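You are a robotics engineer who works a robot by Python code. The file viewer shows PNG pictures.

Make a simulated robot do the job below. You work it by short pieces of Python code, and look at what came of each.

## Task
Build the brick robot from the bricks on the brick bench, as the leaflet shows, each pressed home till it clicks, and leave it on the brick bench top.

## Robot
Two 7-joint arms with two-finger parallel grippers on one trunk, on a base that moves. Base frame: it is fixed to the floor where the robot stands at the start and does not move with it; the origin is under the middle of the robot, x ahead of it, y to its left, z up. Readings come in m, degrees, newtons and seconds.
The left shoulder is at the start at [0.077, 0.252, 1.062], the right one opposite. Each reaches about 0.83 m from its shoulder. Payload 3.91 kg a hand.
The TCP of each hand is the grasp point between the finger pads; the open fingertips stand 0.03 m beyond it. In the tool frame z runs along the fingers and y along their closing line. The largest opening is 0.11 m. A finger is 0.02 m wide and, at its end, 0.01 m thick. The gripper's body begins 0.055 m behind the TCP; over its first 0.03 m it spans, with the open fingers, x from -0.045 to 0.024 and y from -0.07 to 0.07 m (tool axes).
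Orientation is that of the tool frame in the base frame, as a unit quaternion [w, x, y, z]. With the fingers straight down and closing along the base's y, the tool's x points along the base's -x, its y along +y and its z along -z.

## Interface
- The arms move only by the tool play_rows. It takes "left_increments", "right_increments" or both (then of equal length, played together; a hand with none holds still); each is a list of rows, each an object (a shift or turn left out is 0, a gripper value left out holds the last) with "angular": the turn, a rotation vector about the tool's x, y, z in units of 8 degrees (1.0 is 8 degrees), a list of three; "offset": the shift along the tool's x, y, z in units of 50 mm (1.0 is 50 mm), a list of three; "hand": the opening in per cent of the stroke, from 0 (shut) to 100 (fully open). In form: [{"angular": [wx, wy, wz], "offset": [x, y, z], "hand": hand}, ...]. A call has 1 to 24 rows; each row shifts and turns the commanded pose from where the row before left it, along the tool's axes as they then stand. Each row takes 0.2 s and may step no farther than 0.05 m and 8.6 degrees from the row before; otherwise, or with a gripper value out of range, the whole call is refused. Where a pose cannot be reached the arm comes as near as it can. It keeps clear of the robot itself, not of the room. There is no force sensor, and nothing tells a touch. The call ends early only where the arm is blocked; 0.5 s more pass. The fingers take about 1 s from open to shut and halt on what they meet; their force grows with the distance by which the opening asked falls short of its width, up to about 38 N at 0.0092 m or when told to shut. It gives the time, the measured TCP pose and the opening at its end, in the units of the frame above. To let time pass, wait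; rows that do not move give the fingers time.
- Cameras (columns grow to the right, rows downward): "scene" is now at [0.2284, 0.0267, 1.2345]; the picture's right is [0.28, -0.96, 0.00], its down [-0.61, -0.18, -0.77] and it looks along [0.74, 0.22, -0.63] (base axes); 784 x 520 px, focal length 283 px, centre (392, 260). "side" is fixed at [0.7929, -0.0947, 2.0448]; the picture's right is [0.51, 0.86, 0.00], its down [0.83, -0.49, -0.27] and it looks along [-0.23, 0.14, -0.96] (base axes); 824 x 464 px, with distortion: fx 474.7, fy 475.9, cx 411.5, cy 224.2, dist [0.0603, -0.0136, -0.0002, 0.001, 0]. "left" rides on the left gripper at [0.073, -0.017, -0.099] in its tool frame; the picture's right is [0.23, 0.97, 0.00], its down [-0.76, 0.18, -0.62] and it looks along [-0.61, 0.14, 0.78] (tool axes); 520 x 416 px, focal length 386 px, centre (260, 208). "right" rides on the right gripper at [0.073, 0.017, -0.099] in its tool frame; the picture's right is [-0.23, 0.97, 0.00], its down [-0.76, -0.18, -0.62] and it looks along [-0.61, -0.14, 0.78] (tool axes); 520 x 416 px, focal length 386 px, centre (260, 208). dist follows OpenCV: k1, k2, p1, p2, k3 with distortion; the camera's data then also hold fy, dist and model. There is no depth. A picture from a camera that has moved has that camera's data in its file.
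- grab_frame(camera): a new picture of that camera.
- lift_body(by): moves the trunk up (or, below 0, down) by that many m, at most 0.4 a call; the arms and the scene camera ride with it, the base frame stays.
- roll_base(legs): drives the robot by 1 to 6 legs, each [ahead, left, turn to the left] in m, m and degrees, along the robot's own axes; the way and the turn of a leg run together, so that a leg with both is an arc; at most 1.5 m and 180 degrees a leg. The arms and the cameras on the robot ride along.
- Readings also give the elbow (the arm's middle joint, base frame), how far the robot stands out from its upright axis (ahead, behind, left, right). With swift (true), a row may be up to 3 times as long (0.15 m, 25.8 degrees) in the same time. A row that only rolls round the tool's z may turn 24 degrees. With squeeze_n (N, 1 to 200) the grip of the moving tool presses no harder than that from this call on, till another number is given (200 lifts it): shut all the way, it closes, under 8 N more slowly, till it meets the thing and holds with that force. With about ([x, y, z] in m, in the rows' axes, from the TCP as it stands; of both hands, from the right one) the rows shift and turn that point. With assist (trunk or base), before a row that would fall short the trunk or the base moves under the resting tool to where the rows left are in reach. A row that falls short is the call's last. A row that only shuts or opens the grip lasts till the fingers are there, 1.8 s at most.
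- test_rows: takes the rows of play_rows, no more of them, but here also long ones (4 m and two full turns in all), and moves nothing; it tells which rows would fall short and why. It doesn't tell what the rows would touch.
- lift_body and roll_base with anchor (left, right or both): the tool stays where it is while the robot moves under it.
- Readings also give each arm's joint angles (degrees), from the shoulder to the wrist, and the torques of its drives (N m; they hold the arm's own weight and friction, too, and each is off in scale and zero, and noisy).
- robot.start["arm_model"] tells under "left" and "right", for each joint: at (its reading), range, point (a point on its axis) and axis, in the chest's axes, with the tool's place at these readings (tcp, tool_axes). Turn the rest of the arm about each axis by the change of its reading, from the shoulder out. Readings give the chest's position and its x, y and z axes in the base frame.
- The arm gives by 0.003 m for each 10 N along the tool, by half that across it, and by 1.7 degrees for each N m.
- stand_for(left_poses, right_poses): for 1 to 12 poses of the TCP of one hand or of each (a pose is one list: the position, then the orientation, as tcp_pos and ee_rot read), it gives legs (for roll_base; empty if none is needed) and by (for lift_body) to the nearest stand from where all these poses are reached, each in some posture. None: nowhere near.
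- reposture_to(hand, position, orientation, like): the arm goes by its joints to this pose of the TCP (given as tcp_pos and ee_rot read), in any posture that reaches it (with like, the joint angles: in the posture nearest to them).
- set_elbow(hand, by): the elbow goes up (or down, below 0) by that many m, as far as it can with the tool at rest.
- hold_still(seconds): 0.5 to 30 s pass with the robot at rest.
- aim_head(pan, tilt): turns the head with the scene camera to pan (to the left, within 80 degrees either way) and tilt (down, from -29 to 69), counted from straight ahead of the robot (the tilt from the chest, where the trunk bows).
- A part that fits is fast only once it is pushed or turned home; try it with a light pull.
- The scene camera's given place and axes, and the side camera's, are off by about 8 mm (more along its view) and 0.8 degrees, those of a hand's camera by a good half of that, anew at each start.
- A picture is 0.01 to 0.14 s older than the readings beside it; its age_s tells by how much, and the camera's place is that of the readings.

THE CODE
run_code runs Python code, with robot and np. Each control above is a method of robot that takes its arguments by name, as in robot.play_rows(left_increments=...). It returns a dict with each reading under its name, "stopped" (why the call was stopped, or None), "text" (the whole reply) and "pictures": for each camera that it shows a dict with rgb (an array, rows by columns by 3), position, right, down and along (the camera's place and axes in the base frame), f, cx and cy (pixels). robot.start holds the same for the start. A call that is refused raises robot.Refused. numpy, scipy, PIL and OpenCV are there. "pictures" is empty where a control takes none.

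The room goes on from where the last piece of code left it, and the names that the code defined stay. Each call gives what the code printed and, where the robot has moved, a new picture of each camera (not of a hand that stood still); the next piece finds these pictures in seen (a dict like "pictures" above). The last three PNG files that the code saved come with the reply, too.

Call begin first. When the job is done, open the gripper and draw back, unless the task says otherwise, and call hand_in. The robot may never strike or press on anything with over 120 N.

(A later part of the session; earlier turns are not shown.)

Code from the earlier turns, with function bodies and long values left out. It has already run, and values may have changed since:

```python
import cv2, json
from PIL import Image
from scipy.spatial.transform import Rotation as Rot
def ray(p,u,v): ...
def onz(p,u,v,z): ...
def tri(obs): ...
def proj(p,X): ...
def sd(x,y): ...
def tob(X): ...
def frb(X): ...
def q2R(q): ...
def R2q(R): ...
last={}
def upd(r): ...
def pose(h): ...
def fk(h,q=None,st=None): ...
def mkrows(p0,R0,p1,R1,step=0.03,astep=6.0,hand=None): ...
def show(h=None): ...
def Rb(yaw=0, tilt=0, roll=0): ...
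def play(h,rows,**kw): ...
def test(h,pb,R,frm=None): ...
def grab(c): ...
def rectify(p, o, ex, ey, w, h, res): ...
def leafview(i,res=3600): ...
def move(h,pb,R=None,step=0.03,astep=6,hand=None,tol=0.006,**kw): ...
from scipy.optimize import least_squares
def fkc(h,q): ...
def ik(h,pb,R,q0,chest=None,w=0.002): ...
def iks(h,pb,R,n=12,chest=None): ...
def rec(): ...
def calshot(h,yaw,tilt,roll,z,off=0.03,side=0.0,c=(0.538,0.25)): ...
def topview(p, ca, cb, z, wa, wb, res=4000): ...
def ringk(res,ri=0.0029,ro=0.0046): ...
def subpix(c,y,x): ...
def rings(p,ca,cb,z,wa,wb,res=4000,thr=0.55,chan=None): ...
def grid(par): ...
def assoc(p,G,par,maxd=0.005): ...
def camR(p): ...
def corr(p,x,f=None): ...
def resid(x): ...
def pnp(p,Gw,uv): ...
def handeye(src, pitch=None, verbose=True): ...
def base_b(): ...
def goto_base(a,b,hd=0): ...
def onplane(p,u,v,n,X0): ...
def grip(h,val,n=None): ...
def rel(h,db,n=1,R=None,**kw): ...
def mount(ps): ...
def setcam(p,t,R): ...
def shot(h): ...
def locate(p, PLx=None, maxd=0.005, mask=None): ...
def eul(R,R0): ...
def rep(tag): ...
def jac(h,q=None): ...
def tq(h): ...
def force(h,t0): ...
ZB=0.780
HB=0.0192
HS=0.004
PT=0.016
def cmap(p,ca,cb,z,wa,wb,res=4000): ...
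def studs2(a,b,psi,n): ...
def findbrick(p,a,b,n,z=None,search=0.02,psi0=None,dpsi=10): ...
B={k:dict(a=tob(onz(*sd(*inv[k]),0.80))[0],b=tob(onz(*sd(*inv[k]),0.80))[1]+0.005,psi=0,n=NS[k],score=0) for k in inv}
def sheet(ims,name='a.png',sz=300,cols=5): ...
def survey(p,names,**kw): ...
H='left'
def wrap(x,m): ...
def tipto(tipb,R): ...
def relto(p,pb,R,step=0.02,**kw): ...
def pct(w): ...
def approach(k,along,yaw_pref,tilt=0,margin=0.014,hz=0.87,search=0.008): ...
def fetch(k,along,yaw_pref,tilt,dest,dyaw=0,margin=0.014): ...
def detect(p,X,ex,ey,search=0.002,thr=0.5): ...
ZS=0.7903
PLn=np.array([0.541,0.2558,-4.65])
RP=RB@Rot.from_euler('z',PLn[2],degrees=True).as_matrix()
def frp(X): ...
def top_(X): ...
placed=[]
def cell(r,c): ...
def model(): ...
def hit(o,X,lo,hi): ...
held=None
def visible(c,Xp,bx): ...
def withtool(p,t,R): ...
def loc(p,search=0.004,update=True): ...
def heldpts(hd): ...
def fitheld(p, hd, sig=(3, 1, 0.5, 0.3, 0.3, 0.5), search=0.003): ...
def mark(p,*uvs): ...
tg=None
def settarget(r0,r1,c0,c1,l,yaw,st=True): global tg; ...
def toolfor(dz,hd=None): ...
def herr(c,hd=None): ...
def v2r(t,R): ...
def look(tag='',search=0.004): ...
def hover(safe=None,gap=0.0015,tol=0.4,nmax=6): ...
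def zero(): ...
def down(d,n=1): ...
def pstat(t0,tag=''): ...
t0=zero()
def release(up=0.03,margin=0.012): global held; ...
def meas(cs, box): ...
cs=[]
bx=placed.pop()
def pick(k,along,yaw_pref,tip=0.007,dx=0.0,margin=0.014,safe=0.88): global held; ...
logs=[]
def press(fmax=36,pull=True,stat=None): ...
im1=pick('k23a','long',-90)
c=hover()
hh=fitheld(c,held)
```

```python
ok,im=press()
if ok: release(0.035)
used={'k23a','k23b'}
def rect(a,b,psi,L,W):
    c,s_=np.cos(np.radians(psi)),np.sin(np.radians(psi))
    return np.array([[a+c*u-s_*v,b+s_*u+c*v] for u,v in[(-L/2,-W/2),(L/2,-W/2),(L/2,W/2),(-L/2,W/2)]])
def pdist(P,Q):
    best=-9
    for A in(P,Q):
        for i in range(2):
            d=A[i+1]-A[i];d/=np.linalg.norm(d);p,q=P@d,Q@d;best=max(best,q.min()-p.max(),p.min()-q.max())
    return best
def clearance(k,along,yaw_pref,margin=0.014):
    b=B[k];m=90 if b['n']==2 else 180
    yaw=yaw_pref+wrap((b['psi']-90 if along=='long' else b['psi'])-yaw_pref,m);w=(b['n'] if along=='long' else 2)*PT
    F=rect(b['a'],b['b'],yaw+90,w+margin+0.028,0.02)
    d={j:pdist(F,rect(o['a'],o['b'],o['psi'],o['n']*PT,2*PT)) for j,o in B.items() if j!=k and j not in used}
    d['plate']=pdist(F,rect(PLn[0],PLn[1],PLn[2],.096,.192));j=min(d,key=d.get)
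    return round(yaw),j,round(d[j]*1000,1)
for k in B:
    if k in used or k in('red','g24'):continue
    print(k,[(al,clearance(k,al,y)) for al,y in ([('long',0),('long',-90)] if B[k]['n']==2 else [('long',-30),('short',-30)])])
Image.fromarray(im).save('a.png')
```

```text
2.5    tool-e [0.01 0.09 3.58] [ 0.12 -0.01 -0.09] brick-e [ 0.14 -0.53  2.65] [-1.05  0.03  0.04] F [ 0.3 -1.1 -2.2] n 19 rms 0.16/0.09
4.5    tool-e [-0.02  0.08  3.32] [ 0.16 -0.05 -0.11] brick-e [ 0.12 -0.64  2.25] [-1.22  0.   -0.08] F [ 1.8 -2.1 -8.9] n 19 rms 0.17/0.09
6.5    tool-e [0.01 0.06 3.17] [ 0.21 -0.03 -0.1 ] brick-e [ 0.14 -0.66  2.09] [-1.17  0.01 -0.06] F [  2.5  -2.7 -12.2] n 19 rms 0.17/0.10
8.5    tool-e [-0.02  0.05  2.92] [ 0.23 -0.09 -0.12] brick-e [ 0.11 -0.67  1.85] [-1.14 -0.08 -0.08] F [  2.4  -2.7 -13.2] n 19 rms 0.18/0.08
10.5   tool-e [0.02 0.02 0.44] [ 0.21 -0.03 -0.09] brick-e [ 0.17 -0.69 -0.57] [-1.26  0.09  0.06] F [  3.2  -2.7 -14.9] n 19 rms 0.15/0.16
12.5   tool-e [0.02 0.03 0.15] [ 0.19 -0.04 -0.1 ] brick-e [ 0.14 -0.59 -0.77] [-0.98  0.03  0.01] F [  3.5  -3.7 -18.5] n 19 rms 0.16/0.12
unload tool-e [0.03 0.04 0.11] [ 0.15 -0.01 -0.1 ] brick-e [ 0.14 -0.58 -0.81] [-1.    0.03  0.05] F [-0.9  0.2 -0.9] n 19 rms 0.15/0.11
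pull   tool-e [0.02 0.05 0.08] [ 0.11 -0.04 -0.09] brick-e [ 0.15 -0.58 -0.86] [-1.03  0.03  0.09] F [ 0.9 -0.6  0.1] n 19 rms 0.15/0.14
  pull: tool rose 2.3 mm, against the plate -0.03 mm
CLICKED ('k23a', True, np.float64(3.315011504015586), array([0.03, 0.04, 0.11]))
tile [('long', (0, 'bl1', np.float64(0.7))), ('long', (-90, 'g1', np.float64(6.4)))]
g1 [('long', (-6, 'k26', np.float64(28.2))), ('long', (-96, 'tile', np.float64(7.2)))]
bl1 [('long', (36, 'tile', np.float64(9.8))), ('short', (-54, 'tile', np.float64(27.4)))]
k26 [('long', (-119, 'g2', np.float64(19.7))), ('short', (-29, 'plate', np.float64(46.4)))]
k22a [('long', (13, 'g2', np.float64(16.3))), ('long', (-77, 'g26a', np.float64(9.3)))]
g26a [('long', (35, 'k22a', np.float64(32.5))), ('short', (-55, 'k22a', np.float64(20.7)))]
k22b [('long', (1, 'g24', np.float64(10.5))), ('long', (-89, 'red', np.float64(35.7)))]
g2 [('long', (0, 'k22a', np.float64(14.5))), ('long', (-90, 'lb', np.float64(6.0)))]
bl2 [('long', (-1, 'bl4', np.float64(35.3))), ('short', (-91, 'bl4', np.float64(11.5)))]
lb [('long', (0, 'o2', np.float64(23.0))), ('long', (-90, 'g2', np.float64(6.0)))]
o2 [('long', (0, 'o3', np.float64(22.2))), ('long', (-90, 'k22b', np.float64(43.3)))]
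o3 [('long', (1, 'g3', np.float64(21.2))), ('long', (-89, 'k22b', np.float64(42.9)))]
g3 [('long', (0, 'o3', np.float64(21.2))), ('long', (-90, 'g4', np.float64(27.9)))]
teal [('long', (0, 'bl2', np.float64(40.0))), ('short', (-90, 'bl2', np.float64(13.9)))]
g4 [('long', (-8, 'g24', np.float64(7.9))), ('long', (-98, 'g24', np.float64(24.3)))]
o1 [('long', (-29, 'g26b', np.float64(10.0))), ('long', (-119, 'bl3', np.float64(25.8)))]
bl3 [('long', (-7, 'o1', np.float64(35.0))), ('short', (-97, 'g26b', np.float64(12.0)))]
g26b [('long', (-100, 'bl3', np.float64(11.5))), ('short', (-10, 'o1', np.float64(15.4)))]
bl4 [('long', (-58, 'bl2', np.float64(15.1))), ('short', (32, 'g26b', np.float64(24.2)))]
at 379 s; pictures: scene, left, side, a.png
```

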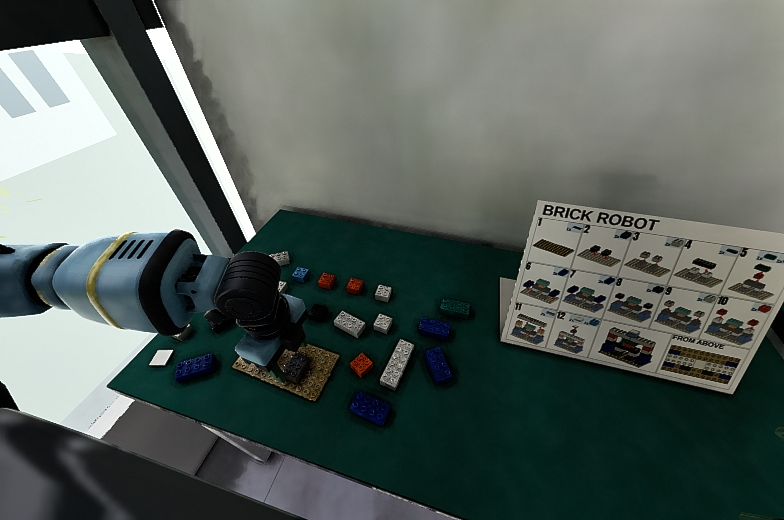

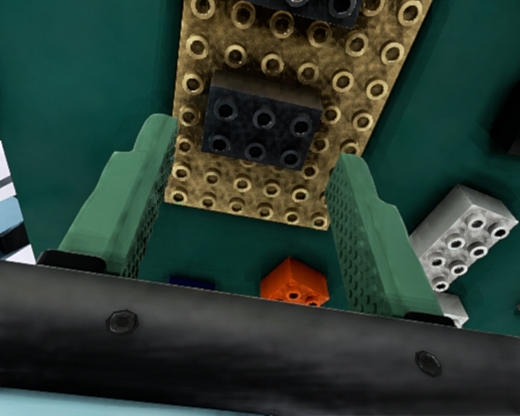

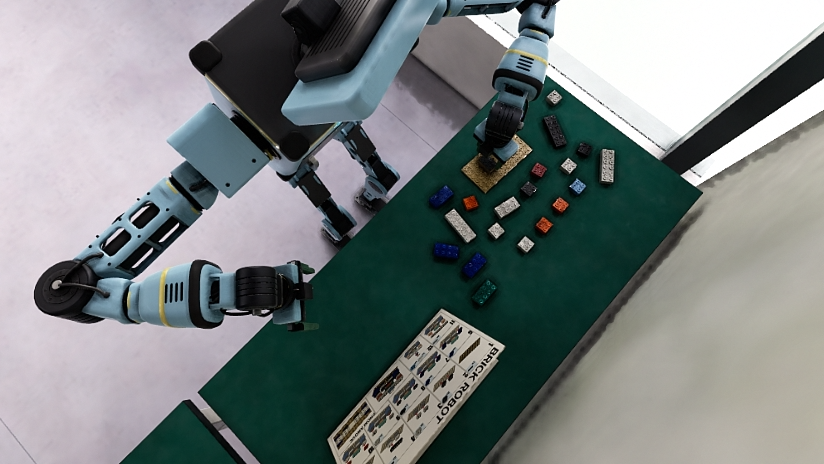

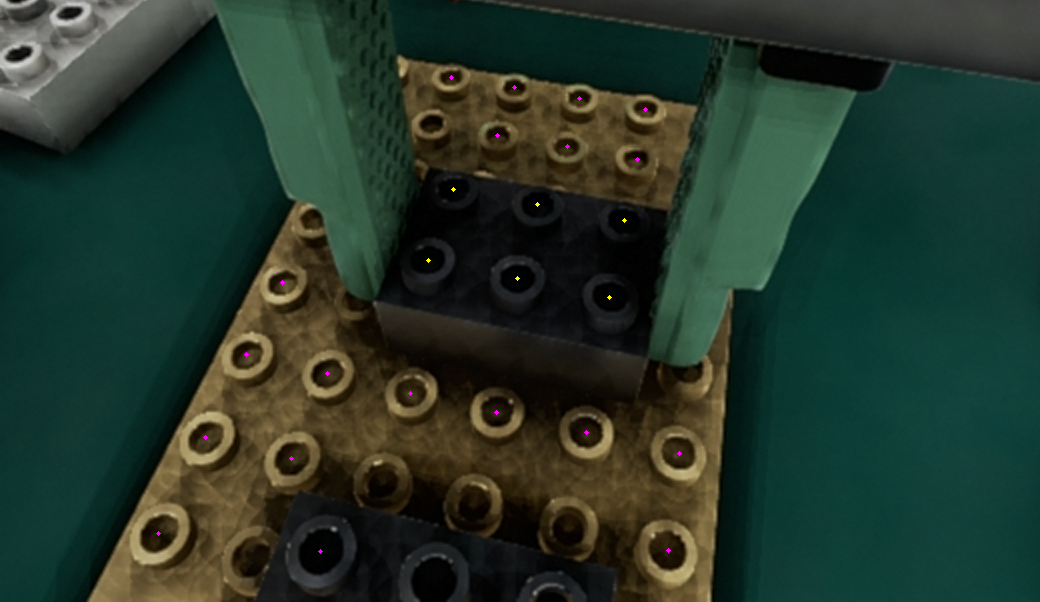

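```python
def pstat(t0,tag=''):
    c=loc(shot(H),0.003);hh=fitheld(c,held,sig=(1,.3,.3,.2,.5,.3));e,ea=herr(c);e2,ea2=herr(c,hh);F=force(H,t0)
    print(f"{tag:6s} e {e.round(2)} {ea.round(2)} slip {hh['dx'][[0,2,4]].round(2)} F {F.round(1)} n {c['n']} rms {c['rms']:.2f}")
    return c,hh,e,e2,F
def press(fmin=26,fmax=40,pull=True,stat=None):
    stat=stat or pstat
    t0=zero();tot=0;z0=None;clicked=False;zs=[]
    for i in range(18):
        d=2.5 if i==0 else 2.0
        down(d/1000);tot+=d;c,hh,e,e2,F=stat(t0,str(tot));zs.append(e[2])
        if z0 is None and F[2]<-4 and e[2]>2.2: z0=e[2]
        if (z0 is not None and z0-e[2]>2.8) or e[2]<0.9: clicked=True
        if clicked and F[2]<-fmin and abs(zs[-1]-zs[-2])<0.2: break
        if F[2]<-fmax or tot>fmax/2.4+9: break
    im=mark(c,c['uv'],hh['uv'])
    back=min(tot,abs(F[2])/2.8)
    down(-back/1000,2);c,hh,e,e2,F=stat(t0,'unload')
    if clicked and pull:
        zr=tob(c['real'][0])[2];up=2.0+max(0,-F[2])/2.6
        down(-up/1000,2);c2,hh,e3,e4,F=stat(t0,'pull');rise=(tob(c2['real'][0])[2]-zr)*1000
        print('  pull: tool rose %.1f mm, against the plate %.2f mm'%(rise,e3[2]-e[2]))
        down((max(rise,0)+0.7)/1000,2)
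    logs.append((held['k'],clicked,z0,e.round(2)));print('CLICKED' if clicked else 'NOT SEATED',logs[-1])
    return clicked,im
def topz(): return ZS+max([b[4] for b in placed]+[0])*HB
def rise(z):
    z0=tob(pose(H)[0])[2]
    if z>z0+0.002: rel(H,[0,0,z-z0],n=max(2,int((z-z0)/0.025)+1))
def travel(k,yaw):
    # carry the empty hand at a safe height to above brick k
    z=max(topz()+0.03+0.025,0.875);rise(z)
    move(H,[B[k]['a'],B[k]['b'],z],Rb(yaw),astep=7)
def job(k,along,yp,box,yaw,tip=0.007,dx=0,fmin=26,fmax=40,margin=0.014,dopress=True):
    y,j,d=clearance(k,along,yp,margin);print('==',k,'yaw',y,'clearance',j,d);assert d>3
    travel(k,y)
    safe=max(topz()+0.03+tip+0.02,0.875)
    im1=pick(k,along,yp,tip,dx,margin,safe);used.add(k)
    settarget(*box,yaw);c=hover(safe=max(safe,tob(toolfor(HS+0.014)[0])[2]));e,ea=herr(c)
    ims=[im1,mark(c,c['uv'])]
    if dopress:
        assert np.hypot(*e[:2])<0.6 and c['n']>=6
        ok,im=press(fmin,fmax);ims.append(im)
        if not ok: out(ims);raise RuntimeError('not seated')
        release(0.035);c=loc(shot(H));print(' check',meas([c],tg['box']));ims.append(mark(c,c['uv']))
    return ims
def out(ims,name='a.png'):
    ims=[cv2.resize(i,(728,421),interpolation=cv2.INTER_AREA) for i in ims]
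    if len(ims)%2: ims.append(ims[0]*0)
    Image.fromarray(np.vstack([np.hstack(ims[i:i+2]) for i in range(0,len(ims),2)])).save(name)
out(job('g4','long',-90,(2,3,3,4,2),-90))
```

```text
== g4 yaw -98 clearance g24 24.3
g4 seen d(mm) -0.2 -0.3 dpsi -0.3 score 0.72 0.7
 grasp err [-0.8  0.3  0.7] opening 0.0304
 held [ 0.    0.1  13.82] [0.   0.21 0.  ] None None
 held [-0.36  0.14 13.82] [ 0.01  0.19 -0.1 ] 3 0.6068909683601961
 held [-0.31  0.21 13.8 ] [ 0.01  0.19 -0.  ] 4 0.345783579612001
high     e [ 0.62 -0.59 17.29] ang [ 0.42  0.39 -0.11] n 25/37 rms 0.16
servo    e [0.46 1.11 8.75] ang [-0.02  0.19 -0.1 ] n 21/32 rms 0.19
servo    e [-0.99 -0.74  5.78] ang [-0.22 -0.32  0.21] n 20/32 rms 0.14
servo    e [-0.7   0.43  5.42] ang [-0.12 -0.18  0.18] n 22/32 rms 0.16
servo    e [-0.26 -0.41  5.81] ang [-0.16 -0.31  0.24] n 20/31 rms 0.17
servo    e [0.56 0.23 5.76] ang [ 0.14  0.34 -0.29] n 21/32 rms 0.16
servo    e [-0.05  0.04  5.08] ang [0.24 0.06 0.02] n 21/32 rms 0.18
2.5    e [ 0.12 -0.51  3.21] [ 0.21  0.06 -0.15] slip [ 0.02  0.04 -0.63] F [ 0.8  0.  -3. ] n 18 rms 0.21
4.5    e [ 0.08 -0.52  2.91] [ 0.27  0.01 -0.11] slip [ 0.02  0.03 -0.63] F [ 1.7 -0.8 -6.5] n 17 rms 0.20
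6.5    e [ 0.16 -0.55  2.49] [ 0.33  0.12 -0.14] slip [ 0.02  0.02 -0.63] F [  2.9  -1.7 -11.5] n 18 rms 0.17
8.5    e [ 0.19 -0.54  1.4 ] [ 0.3   0.1  -0.09] slip [ 0.01  0.04 -0.62] F [ 2.1 -1.6 -9.9] n 17 rms 0.19
10.5   e [ 0.06 -0.64 -0.43] [ 0.51 -0.1  -0.09] slip [ 0.01  0.04 -0.63] F [-0.5 -1.1 -8.5] n 18 rms 0.18
12.5   e [ 0.11 -0.48 -0.4 ] [ 0.32 -0.02 -0.13] slip [ 0.02  0.04 -0.67] F [  1.8  -0.1 -13.7] n 17 rms 0.18
14.5   e [ 0.09 -0.46 -0.42] [ 0.29 -0.04 -0.14] slip [ 0.01  0.04 -0.67] F [  3.   -1.8 -22.9] n 17 rms 0.17
16.5   e [ 0.06 -0.48 -0.5 ] [ 0.31 -0.11 -0.12] slip [ 0.01  0.04 -0.69] F [  3.5  -2.5 -27.1] n 17 rms 0.17
unload e [ 0.07 -0.46 -0.4 ] [ 0.3  -0.04 -0.14] slip [ 0.01  0.04 -0.67] F [-2.3 -0.6 -0.9] n 17 rms 0.17
pull   e [ 0.14 -0.45 -0.36] [ 0.29  0.07 -0.15] slip [ 0.01  0.03 -0.64] F [ 0.4 -0.9  0.6] n 18 rms 0.17
  pull: tool rose 0.8 mm, against the plate 0.04 mm
CLICKED ('g4', True, np.float64(2.912243998066777), array([ 0.07, -0.46, -0.4 ]))
 check (array([ 0.01, -0.03, -0.02]), 0.1, [4])
at 401 s; pictures: scene, left, side, a.png
```

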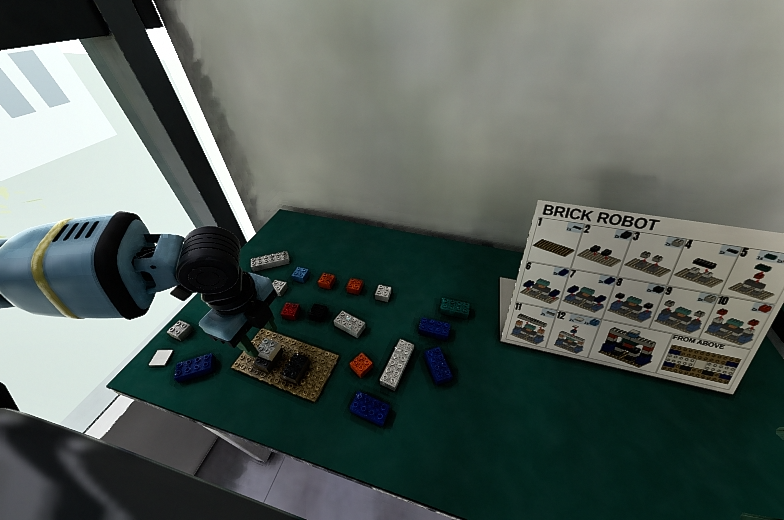

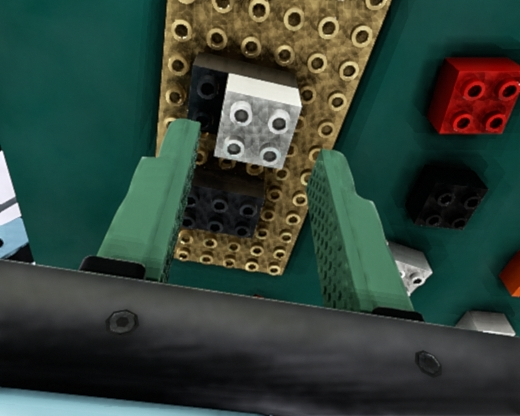

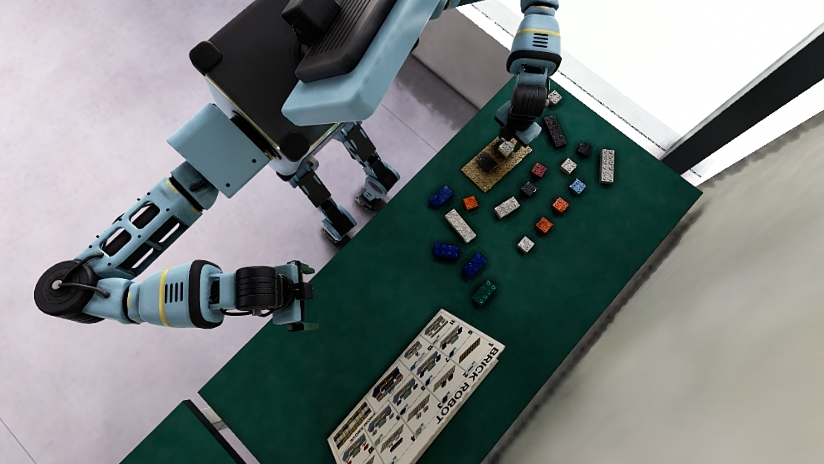

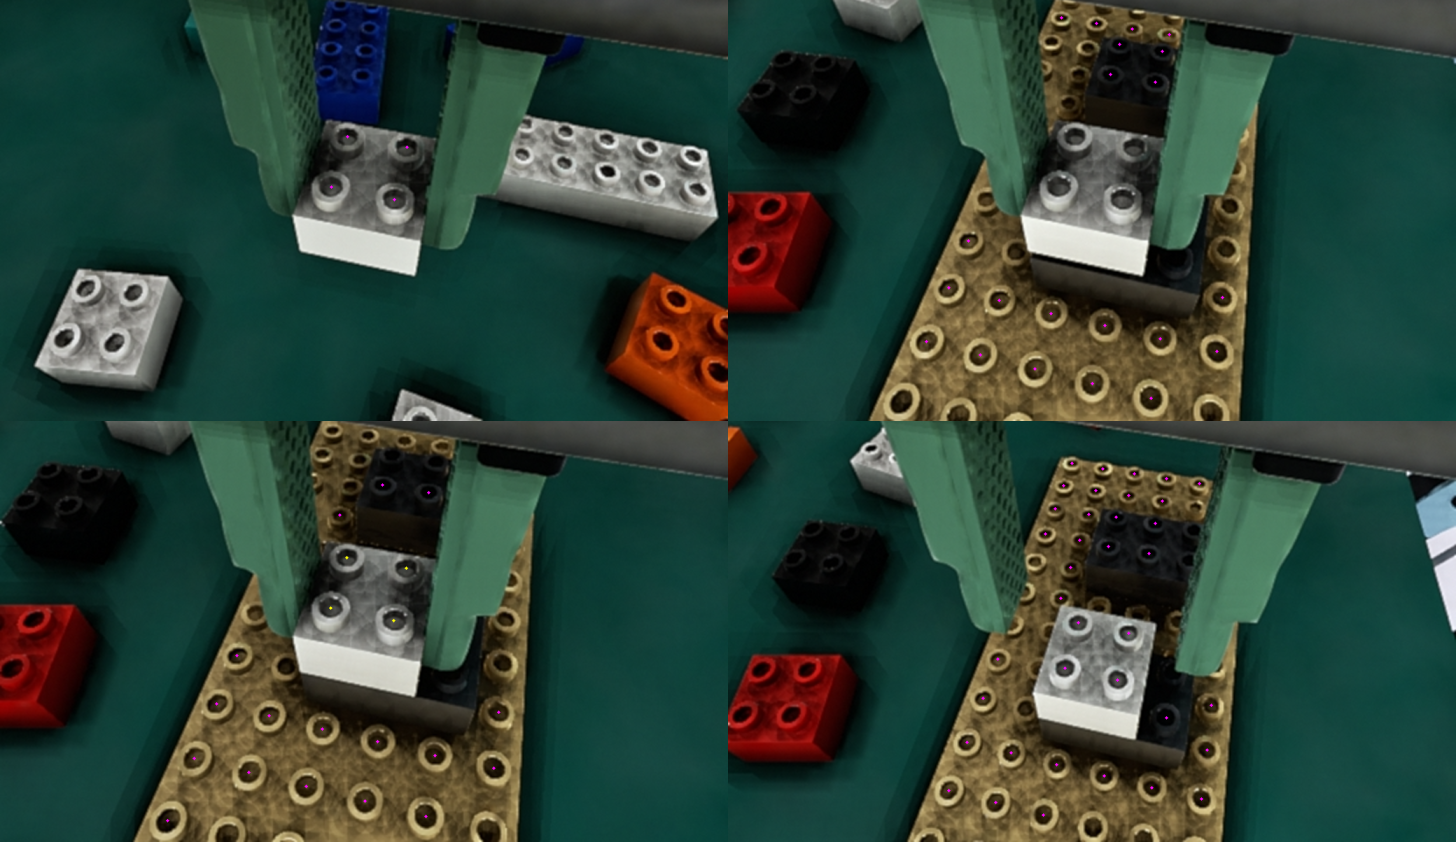

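```python
out(job('g1','long',0,(2,3,7,8,2),-90));show('left')
out(job('k26','short',-30,(2,3,3,8,3),-90,tip=0.005,dopress=False),'b.png')
```

```text
== g1 yaw -6 clearance k26 28.2
g1 seen d(mm) -0.5 1.0 dpsi -0.0 score 0.71 0.64
 grasp err [ 0.8  0.4 -0.3] opening 0.0305
 held [ 0.    0.1  12.85] [ 0. -0.  0.] None None
 held [ 0.87  0.24 12.81] [-0.   -0.03  0.08] 4 0.5506086720444848
 held [ 0.91  0.25 12.8 ] [ 0.   -0.03  0.04] 4 0.5216133035285817
high     e [ 1.79  0.17 16.38] ang [0.16 0.32 0.22] n 13/43 rms 0.22
servo    e [-0.63  0.2   7.36] ang [ 0.28 -0.25 -0.26] n 9/39 rms 0.17
servo    e [-0.21 -0.37  4.64] ang [-0.23  0.02  0.19] n 9/39 rms 0.14
servo    e [-0.21 -0.42  5.58] ang [-0.3   0.03  0.23] n 9/39 rms 0.12
servo    e [-0.   -0.62  4.69] ang [ 0.17  0.22 -0.3 ] n 9/39 rms 0.11
servo    e [-0.37 -0.65  5.58] ang [ 0.31 -0.26  0.22] n 9/39 rms 0.11
servo    e [-0.21 -0.26  5.7 ] ang [-0.37  0.   -0.31] n 9/39 rms 0.12
2.5    e [0.15 0.18 3.08] [-0.49  0.14 -0.39] slip [-0.    0.03 -1.5 ] F [-0.  -0.  -0.8] n 13 rms 0.12
4.5    e [0.09 0.16 2.72] [-0.43  0.02 -0.37] slip [-0.01  0.02 -1.48] F [ 0.8 -1.3 -5.3] n 13 rms 0.14
6.5    e [0.12 0.15 2.28] [-0.42  0.01 -0.34] slip [-0.01  0.03 -1.5 ] F [ 1.  -1.2 -6.7] n 14 rms 0.11
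8.5    e [ 0.19  0.09 -0.14] [-0.44  0.07 -0.29] slip [-0.01  0.02 -1.52] F [ 1.4 -1.5 -7.9] n 14 rms 0.16
10.5   e [ 0.15  0.13 -0.18] [-0.42  0.04 -0.33] slip [-0.    0.02 -1.58] F [  2.1  -1.4 -10.8] n 13 rms 0.11
12.5   e [ 0.17  0.06 -0.28] [-0.32  0.07 -0.32] slip [-0.01  0.02 -1.65] F [  2.6  -2.  -15.5] n 14 rms 0.20
14.5   e [ 0.18 -0.03 -0.37] [-0.13  0.07 -0.33] slip [-0.02  0.04 -1.56] F [  3.8  -2.7 -20.5] n 14 rms 0.16
16.5   e [ 0.19 -0.09 -0.49] [-0.    0.07 -0.32] slip [-0.02  0.04 -1.63] F [  4.5  -3.2 -25.3] n 14 rms 0.17
18.5   e [ 0.17 -0.16 -0.56] [ 0.14  0.04 -0.31] slip [-0.03  0.06 -1.51] F [  5.2  -3.2 -29. ] n 14 rms 0.21
unload e [ 0.19  0.11 -0.55] [-0.36  0.06 -0.34] slip [-0.09  0.04 -1.13] F [ 0.1  1.7 -4.1] n 14 rms 0.18
pull   e [ 0.18  0.14 -0.53] [-0.41  0.06 -0.35] slip [-0.08  0.02 -1.28] F [-1.1  1.6  2.8] n 13 rms 0.18
  pull: tool rose 2.6 mm, against the plate 0.02 mm
CLICKED ('g1', True, np.float64(2.71506363755325), array([ 0.19,  0.11, -0.55]))
 check (array([-0.06,  0.36,  0.56]), 0.03, [4])
left tcp(b) [0.5382 0.2236 0.8743] z [-0.002 -0.004 -1.   ] x [ 0.08   0.997 -0.004] open 0.0442 q [98.2, 60.0, -95.2, 126.1, 73.6, -79.9, -27.2] elb [0.396 0.495 1.126]
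chest [ 0.1932 -0.035   1.1844] t 427.2 stopped None
== k26 yaw -29 clearance plate 46.4
k26 seen d(mm) 0.6 -0.2 dpsi -0.2 score 0.57 0.48
 grasp err [-0.6 -0.6 -0.5] opening 0.0307
 held [ 0.    0.1  11.32] [0.  0.3 0. ] None None
 held [ 0.08  0.29 11.16] [0.02 0.26 0.04] 12 0.31939626573928476
 held [ 0.13  0.25 11.05] [0.01 0.26 0.07] 11 0.307242286947297
high     e [ 0.85 -0.69 17.22] ang [ 0.24 -0.12  0.36] n 6/26 rms 0.18
servo    e [-0.41 -0.21  6.86] ang [ 0.29 -0.01 -0.21] n 8/27 rms 0.20
servo    e [0.15 0.57 5.8 ] ang [-0.38  0.08 -0.1 ] n 8/27 rms 0.11
servo    e [-0.24 -0.92  4.97] ang [-0.33 -0.11  0.14] n 8/28 rms 0.15
servo    e [0.25 0.15 5.78] ang [0.12 0.04 0.07] n 8/27 rms 0.12
at 442 s; pictures: scene, left, side, a.png, b.png
```

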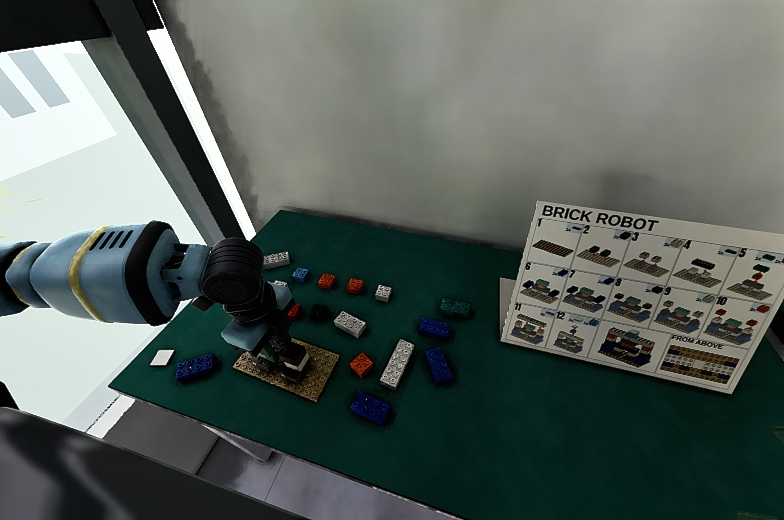

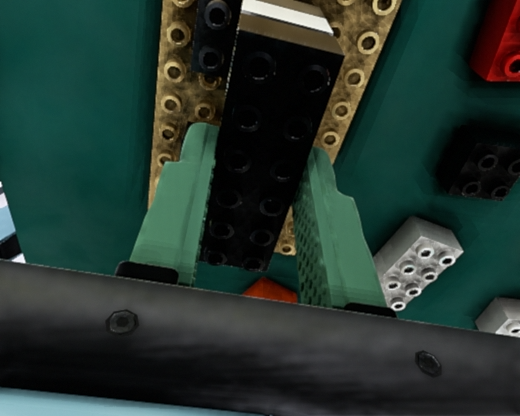

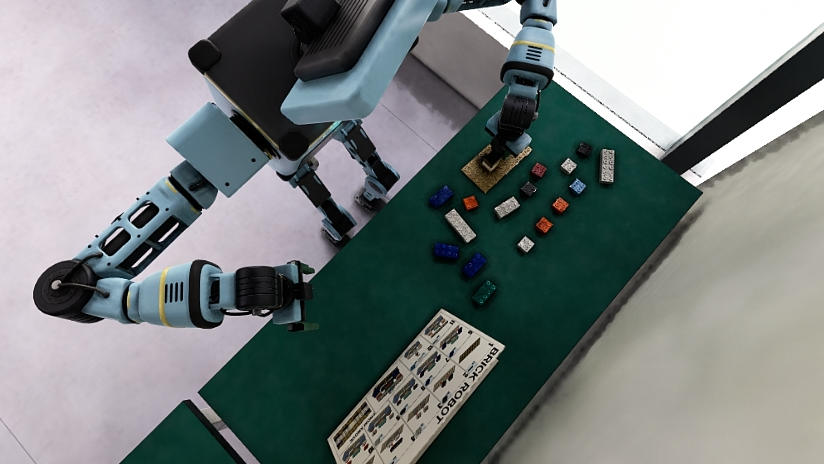

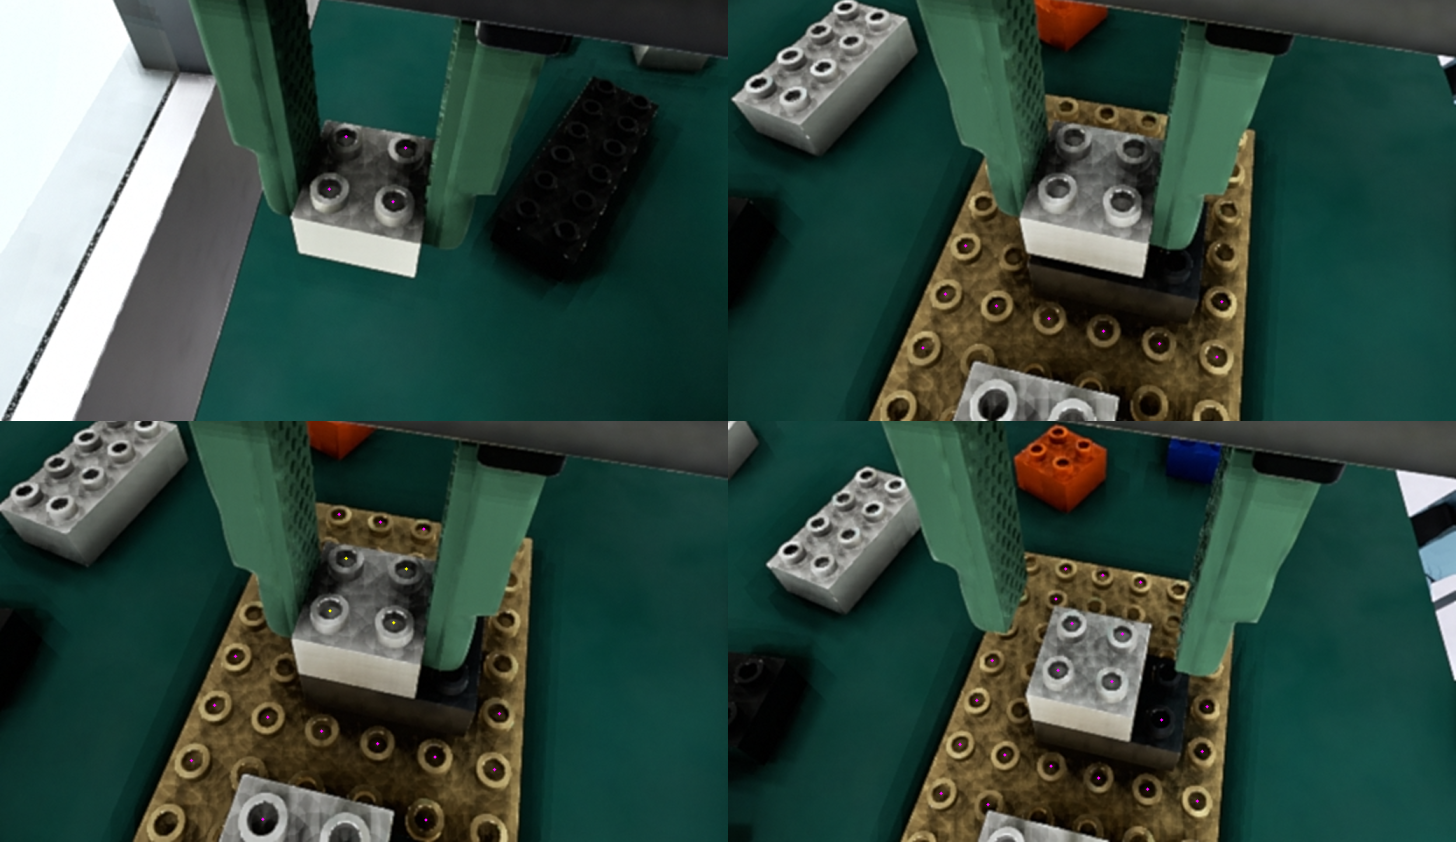

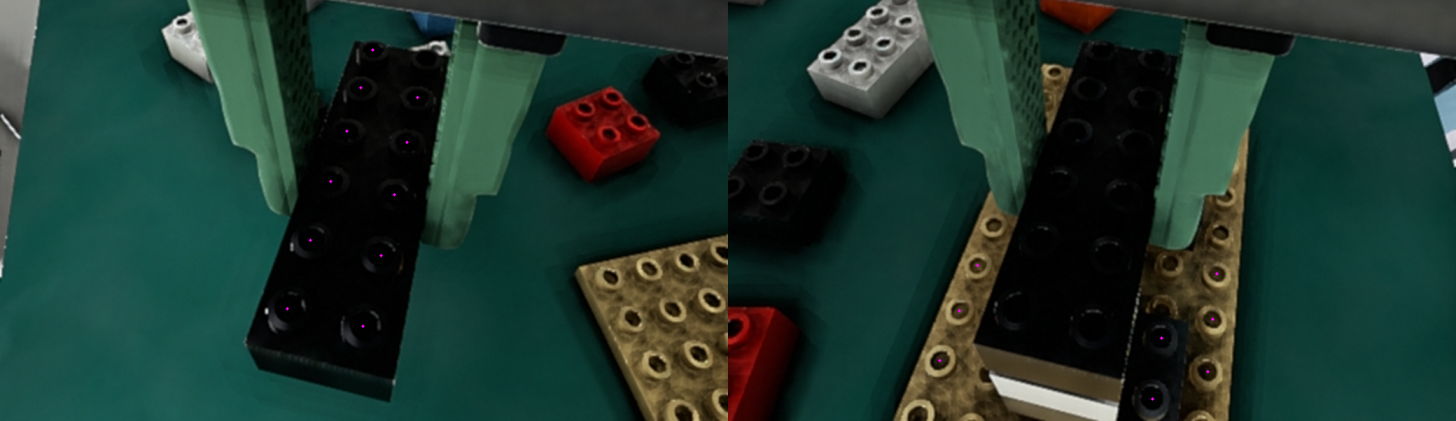

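```python
ok,im=press(34,46);ims=[im]
def inspect(boxes,views,z=None):
    cs=[]
    for a,b,yaw in views:
        move(H,[a,b,z or topz()+0.055],Rb(yaw),hand=100,astep=7);c=loc(shot(H));cs.append(c)
    for bx in boxes: print('  seat',bx[:5],meas(cs,bx))
    return [mark(c,c['uv']) for c in cs]
if ok:
    release(0.04)
    ims+=inspect(placed[-1:],[(0.54,0.25,-90),(0.54,0.25,0),(0.54,0.26,80)])
out(ims)
```

```text
2.5    e [ 0.18 -0.04  3.69] [ 0.15  0.04 -0.12] slip [ 0.14 -0.09  0.06] F [ 0.5 -0.1 -3. ] n 8 rms 0.16
4.5    e [ 0.25 -0.16  3.4 ] [ 0.22  0.04 -0.12] slip [ 0.13 -0.07  0.04] F [-1.8 -0.8 -5.9] n 8 rms 0.18
6.5    e [ 0.17 -0.08  3.36] [ 0.18 -0.09 -0.13] slip [ 0.17 -0.07  0.13] F [  0.8  -1.7 -11.1] n 8 rms 0.17
8.5    e [ 0.2  -0.06  3.23] [ 0.19 -0.1  -0.15] slip [ 0.12 -0.04  0.03] F [  1.4  -2.6 -15.5] n 8 rms 0.18
10.5   e [ 0.19 -0.16  2.92] [ 0.3  -0.15 -0.17] slip [ 0.13 -0.05  0.01] F [  0.2   0.1 -17.2] n 8 rms 0.15
12.5   e [ 0.17 -0.33  0.66] [ 0.59 -0.26 -0.06] slip [ 0.18 -0.1   0.13] F [  0.9  -2.2 -17.6] n 8 rms 0.16
14.5   e [ 0.13 -0.14  0.49] [ 0.29 -0.28 -0.08] slip [ 0.15 -0.08  0.11] F [  1.7  -2.3 -23.2] n 8 rms 0.18
16.5   e [ 0.2  -0.08  0.09] [-0.01 -0.22 -0.1 ] slip [ 0.13 -0.05  0.03] F [  2.3  -2.7 -28. ] n 8 rms 0.15
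18.5   e [ 0.28 -0.07  0.08] [ 0.03  0.01 -0.12] slip [ 0.14 -0.06  0.08] F [  5.2  -3.4 -31.8] n 8 rms 0.17
20.5   e [ 0.33 -0.15 -0.07] [ 0.1   0.07 -0.07] slip [ 0.2  -0.18  0.13] F [  5.9  -3.6 -36. ] n 8 rms 0.15
unload e [ 0.33 -0.12 -0.07] [ 0.1   0.03 -0.04] slip [ 0.19 -0.17 -0.17] F [-0.6 -0.  -2.8] n 8 rms 0.17
pull   e [ 0.35 -0.15 -0.04] [ 0.15  0.06 -0.04] slip [ 0.22 -0.19 -0.08] F [-0.3  0.4  1.5] n 8 rms 0.15
  pull: tool rose 0.1 mm, against the plate 0.02 mm
CLICKED ('k26', True, np.float64(3.397752797770548), array([ 0.33, -0.12, -0.07]))
  seat (2, 3, 3, 8, 3) (array([0.01, 0.01, 0.06]), 0.39, [9, 12, 7])
at 457 s; pictures: scene, left, side, a.png
```

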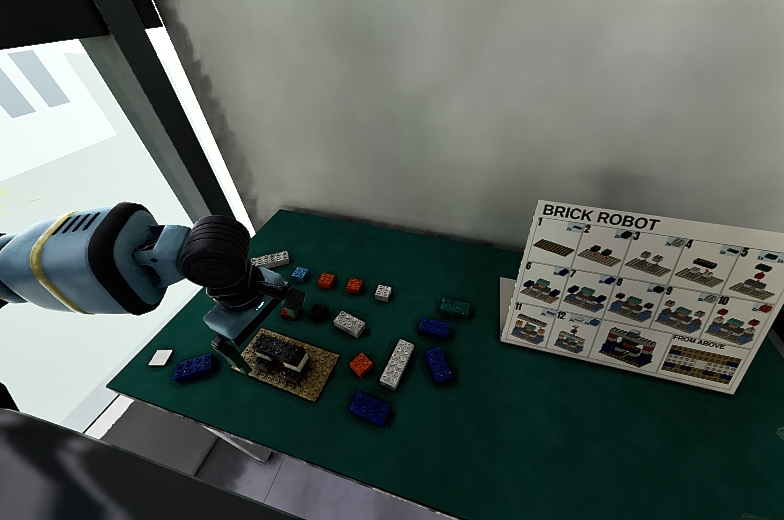

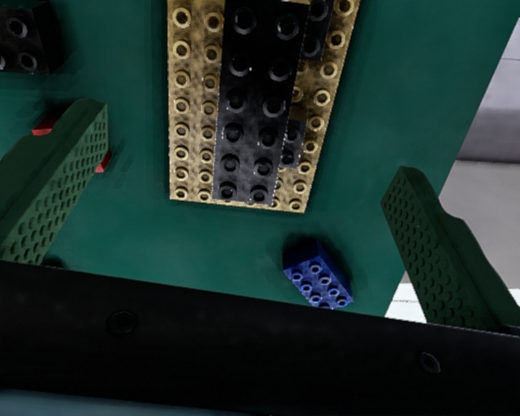

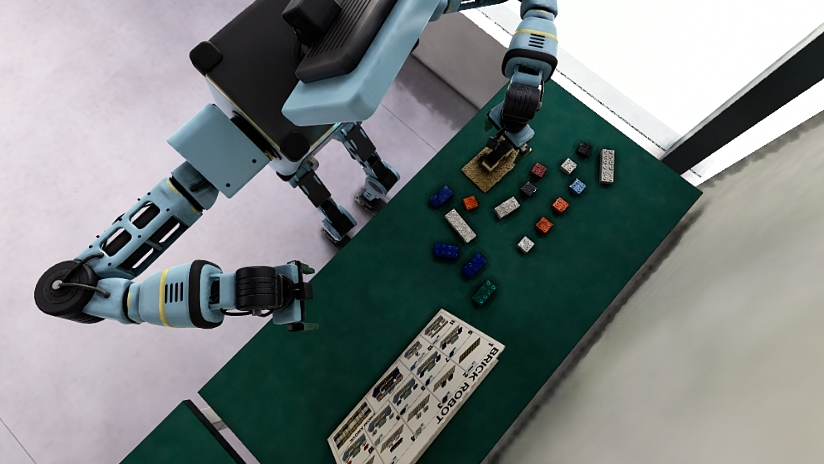

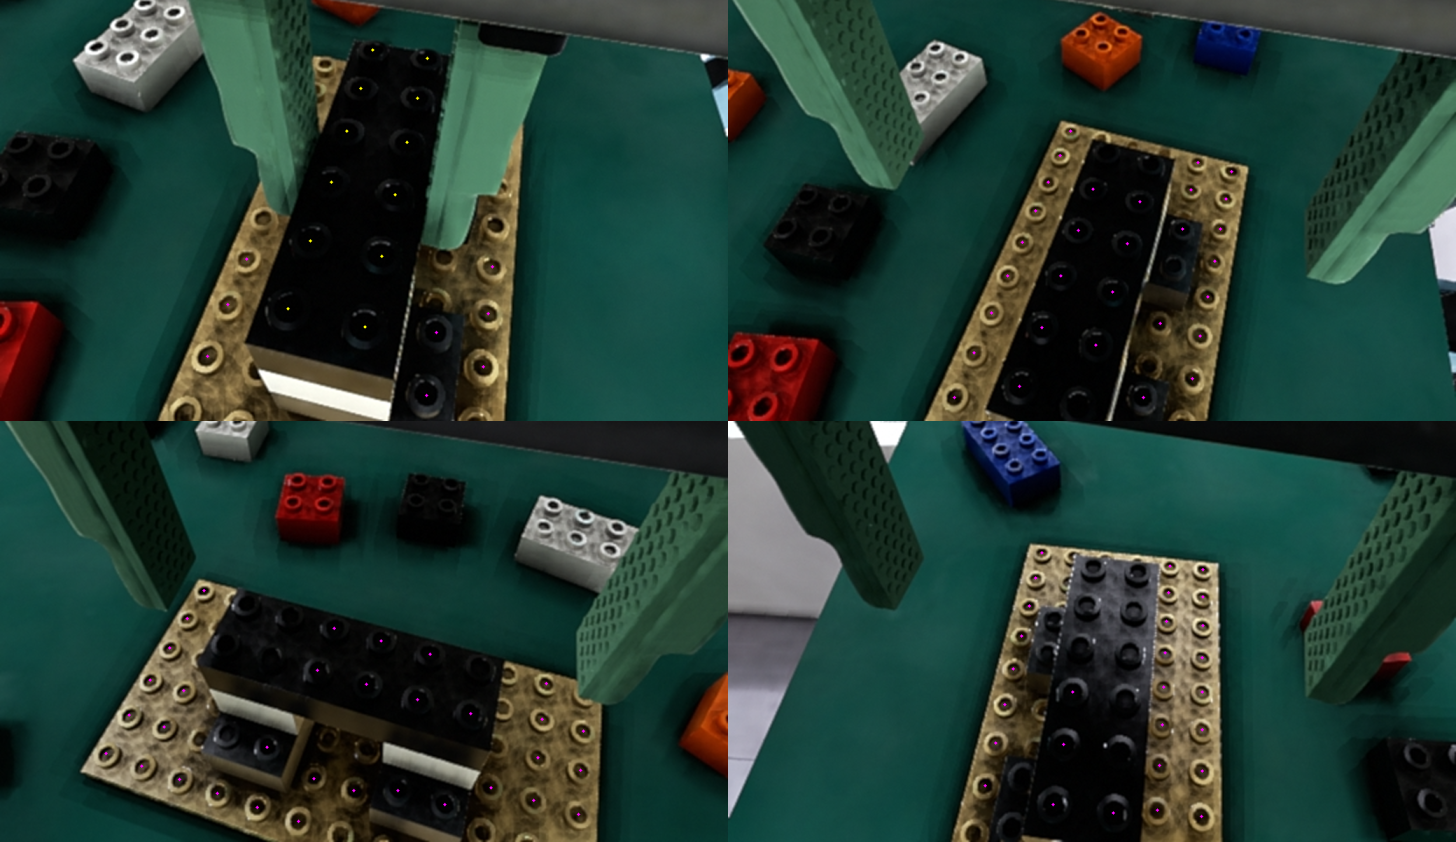

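```python
out(job('o1','long',-20,(2,3,5,6,4),0));show('left')
out(job('teal','long',0,(2,3,4,7,5),0,tip=0.005),'b.png');show('left')
```

```text
== o1 yaw -29 clearance g26b 10.0
o1 seen d(mm) 0.8 -0.7 dpsi -0.0 score 0.71 0.63
 grasp err [ 0.   0.4 -0.4] opening 0.0304
 held [ 0.    0.1  13.25] [0. 0. 0.] None None
 held [-0.38  0.15 13.25] [ 0.   -0.02 -0.02] 4 0.38816886657336663
 held [-0.37  0.19 13.25] [ 0.   -0.02  0.  ] 4 0.4127026213919484
high     e [-1.15 -0.   19.61] ang [-0.04  0.02  0.22] n 26/39 rms 0.23
servo    e [0.47 0.53 7.4 ] ang [ 0.04 -0.01  0.19] n 27/39 rms 0.33
servo    e [-1.37 -0.08  5.48] ang [-0.01 -0.12 -0.26] n 28/40 rms 0.28
servo    e [ 0.59 -0.28  5.77] ang [ 0.02 -0.04  0.17] n 27/40 rms 0.33
servo    e [ 0.58 -0.05  5.8 ] ang [-0.01 -0.11  0.18] n 26/40 rms 0.31
servo    e [-0.27  0.09  5.75] ang [-0.12  0.16 -0.2 ] n 29/40 rms 0.36
2.5    e [-0.6   0.25  4.08] [-0.12  0.14 -0.14] slip [ 0.05 -0.06 -1.14] F [ 1.1 -0.9 -5.4] n 29 rms 0.25
4.5    e [-0.65  0.18  4.08] [-0.09 -0.05 -0.12] slip [ 0.05 -0.06 -1.35] F [  1.3  -1.5 -10.6] n 30 rms 0.32
6.5    e [-0.7   0.19  4.01] [-0.1  -0.21 -0.11] slip [ 0.08 -0.07 -1.57] F [  3.8  -3.4 -16.9] n 30 rms 0.33
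8.5    e [-0.63  0.14  4.01] [-0.08 -0.21 -0.09] slip [ 0.09 -0.07 -1.54] F [  4.1  -3.9 -19.1] n 29 rms 0.34
10.5   e [-0.75  0.18  3.95] [-0.08 -0.4  -0.09] slip [ 0.1  -0.08 -1.36] F [  3.7  -4.  -21.9] n 30 rms 0.39
12.5   e [-0.79  0.11  3.92] [-0.05 -0.52 -0.07] slip [ 0.08 -0.05 -1.29] F [  5.5  -5.1 -27.7] n 28 rms 0.31
14.5   e [-0.71  0.14  3.88] [-0.07 -0.56 -0.07] slip [ 0.08 -0.05 -1.34] F [  6.1  -5.8 -32.5] n 29 rms 0.32
16.5   e [ 0.22 -0.11 -0.35] [-0.05 -0.19 -0.11] slip [-0.16 -0.07 -0.93] F [  2.9  -4.2 -22.8] n 28 rms 0.32
18.5   e [ 0.09 -0.07 -0.36] [-0.06 -0.3  -0.11] slip [-0.17 -0.06 -0.96] F [  3.4  -5.7 -28.5] n 30 rms 0.30
unload e [ 0.22 -0.08 -0.32] [-0.06 -0.18 -0.12] slip [-0.16 -0.07 -1.  ] F [-2.1 -1.4 -2.4] n 29 rms 0.33
pull   e [ 0.37 -0.09 -0.32] [-0.08 -0.02 -0.11] slip [-0.18 -0.08 -0.8 ] F [ 0.7 -1.1 -0.7] n 28 rms 0.31
  pull: tool rose -0.7 mm, against the plate -0.00 mm
CLICKED ('o1', True, np.float64(4.082802978893296), array([ 0.22, -0.08, -0.32]))
 check (array([-0.18, -0.06,  0.5 ]), 0.14, [4])
left tcp(b) [0.5403 0.2551 0.9154] z [ 0.     0.002 -1.   ] x [-0.997  0.075 -0.   ] open 0.0444 q [101.2, 66.1, -90.4, 127.7, 79.5, -84.2, 57.5] elb [0.368 0.509 1.142]
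chest [ 0.1964 -0.0346  1.183 ] t 479.0 stopped None
== teal yaw 0 clearance bl2 40.0
teal seen d(mm) -0.9 -1.4 dpsi -0.3 score 0.78 0.74
 grasp err [-0.  -0.4 -0.6] opening 0.0626
 held [ 0.    0.1  11.08] [-0.   -0.45  0.  ] None None
 held [ 0.06  0.21 11.24] [ 0.02 -0.48 -0.14] 8 0.2378640556914126
 held [-0.    0.21 11.28] [ 0.03 -0.48 -0.1 ] 8 0.24810262567329455
high     e [ 0.73 -0.74 16.63] ang [-0.29 -0.03  0.17] n 24/37 rms 0.29
servo    e [ 0.46 -0.05  7.88] ang [-0.26  0.11  0.26] n 23/35 rms 0.22
servo    e [ 0.86 -0.66  6.1 ] ang [ 0.46 -0.15 -0.27] n 23/35 rms 0.27
servo    e [0.34 0.51 5.05] ang [ 0.22  0.23 -0.25] n 23/35 rms 0.28
servo    e [-0.62  0.48  5.82] ang [-0.31  0.05  0.23] n 24/35 rms 0.13
servo    e [-0.15 -0.44  5.51] ang [ 0.39 -0.24 -0.27] n 23/35 rms 0.20
servo    e [ 0.04 -0.28  5.48] ang [ 0.13 -0.14 -0.08] n 23/35 rms 0.22
2.5    e [ 0.52 -0.24  3.52] [ 0.13 -0.1  -0.06] slip [-0.22  0.27 -0.99] F [ 1.8 -0.9 -3.5] n 23 rms 0.24
4.5    e [ 0.49 -0.3   3.1 ] [ 0.15 -0.12 -0.11] slip [-0.21  0.25 -1.  ] F [ 1.6 -1.6 -6.2] n 23 rms 0.27
6.5    e [ 0.39 -0.28  2.83] [ 0.17 -0.2  -0.12] slip [-0.18  0.2  -0.99] F [  2.3  -1.9 -10.8] n 23 rms 0.21
8.5    e [ 0.65 -0.28  1.48] [ 0.17 -0.08 -0.11] slip [-0.18  0.21 -0.94] F [  2.5  -2.1 -11.9] n 24 rms 0.23
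10.5   e [ 0.42 -0.33  0.14] [ 0.18 -0.21 -0.11] slip [-0.19  0.21 -0.98] F [ -1.2  -2.2 -11.2] n 24 rms 0.27
12.5   e [ 0.42 -0.21 -0.02] [ 0.07 -0.2  -0.11] slip [-0.2   0.22 -1.09] F [  2.6  -3.6 -18.4] n 24 rms 0.21
14.5   e [ 0.38 -0.22 -0.  ] [ 0.02 -0.19 -0.12] slip [-0.19  0.21 -1.08] F [  1.5  -3.9 -22.1] n 24 rms 0.20
16.5   e [ 0.45 -0.19 -0.05] [-0.04 -0.16 -0.12] slip [-0.2   0.23 -1.1 ] F [  1.9  -4.5 -26.5] n 24 rms 0.23
unload e [ 0.45 -0.12 -0.03] [-0.1  -0.09 -0.11] slip [-0.2   0.21 -1.03] F [-2.6 -1.1 -2.8] n 23 rms 0.27
pull   e [ 0.5  -0.08 -0.04] [-0.11 -0.04 -0.13] slip [-0.21  0.24 -1.06] F [-0.  -0.6  1.7] n 23 rms 0.27
  pull: tool rose 1.9 mm, against the plate -0.00 mm
CLICKED ('teal', True, np.float64(3.0987143481675528), array([ 0.45, -0.12, -0.03]))
 check (array([-0.06, -0.02,  0.18]), 0.15, [8])
left tcp(b) [0.5381 0.2575 0.9309] z [-0.002  0.002 -1.   ] x [-0.997  0.078  0.002] open 0.0767 q [101.5, 66.5, -88.2, 128.4, 81.3, -86.4, 57.3] elb [0.364 0.511 1.145]
chest [ 0.1959 -0.0347  1.1849] t 504.4 stopped None
at 504 s; pictures: scene, left, side, a.png, b.png
```

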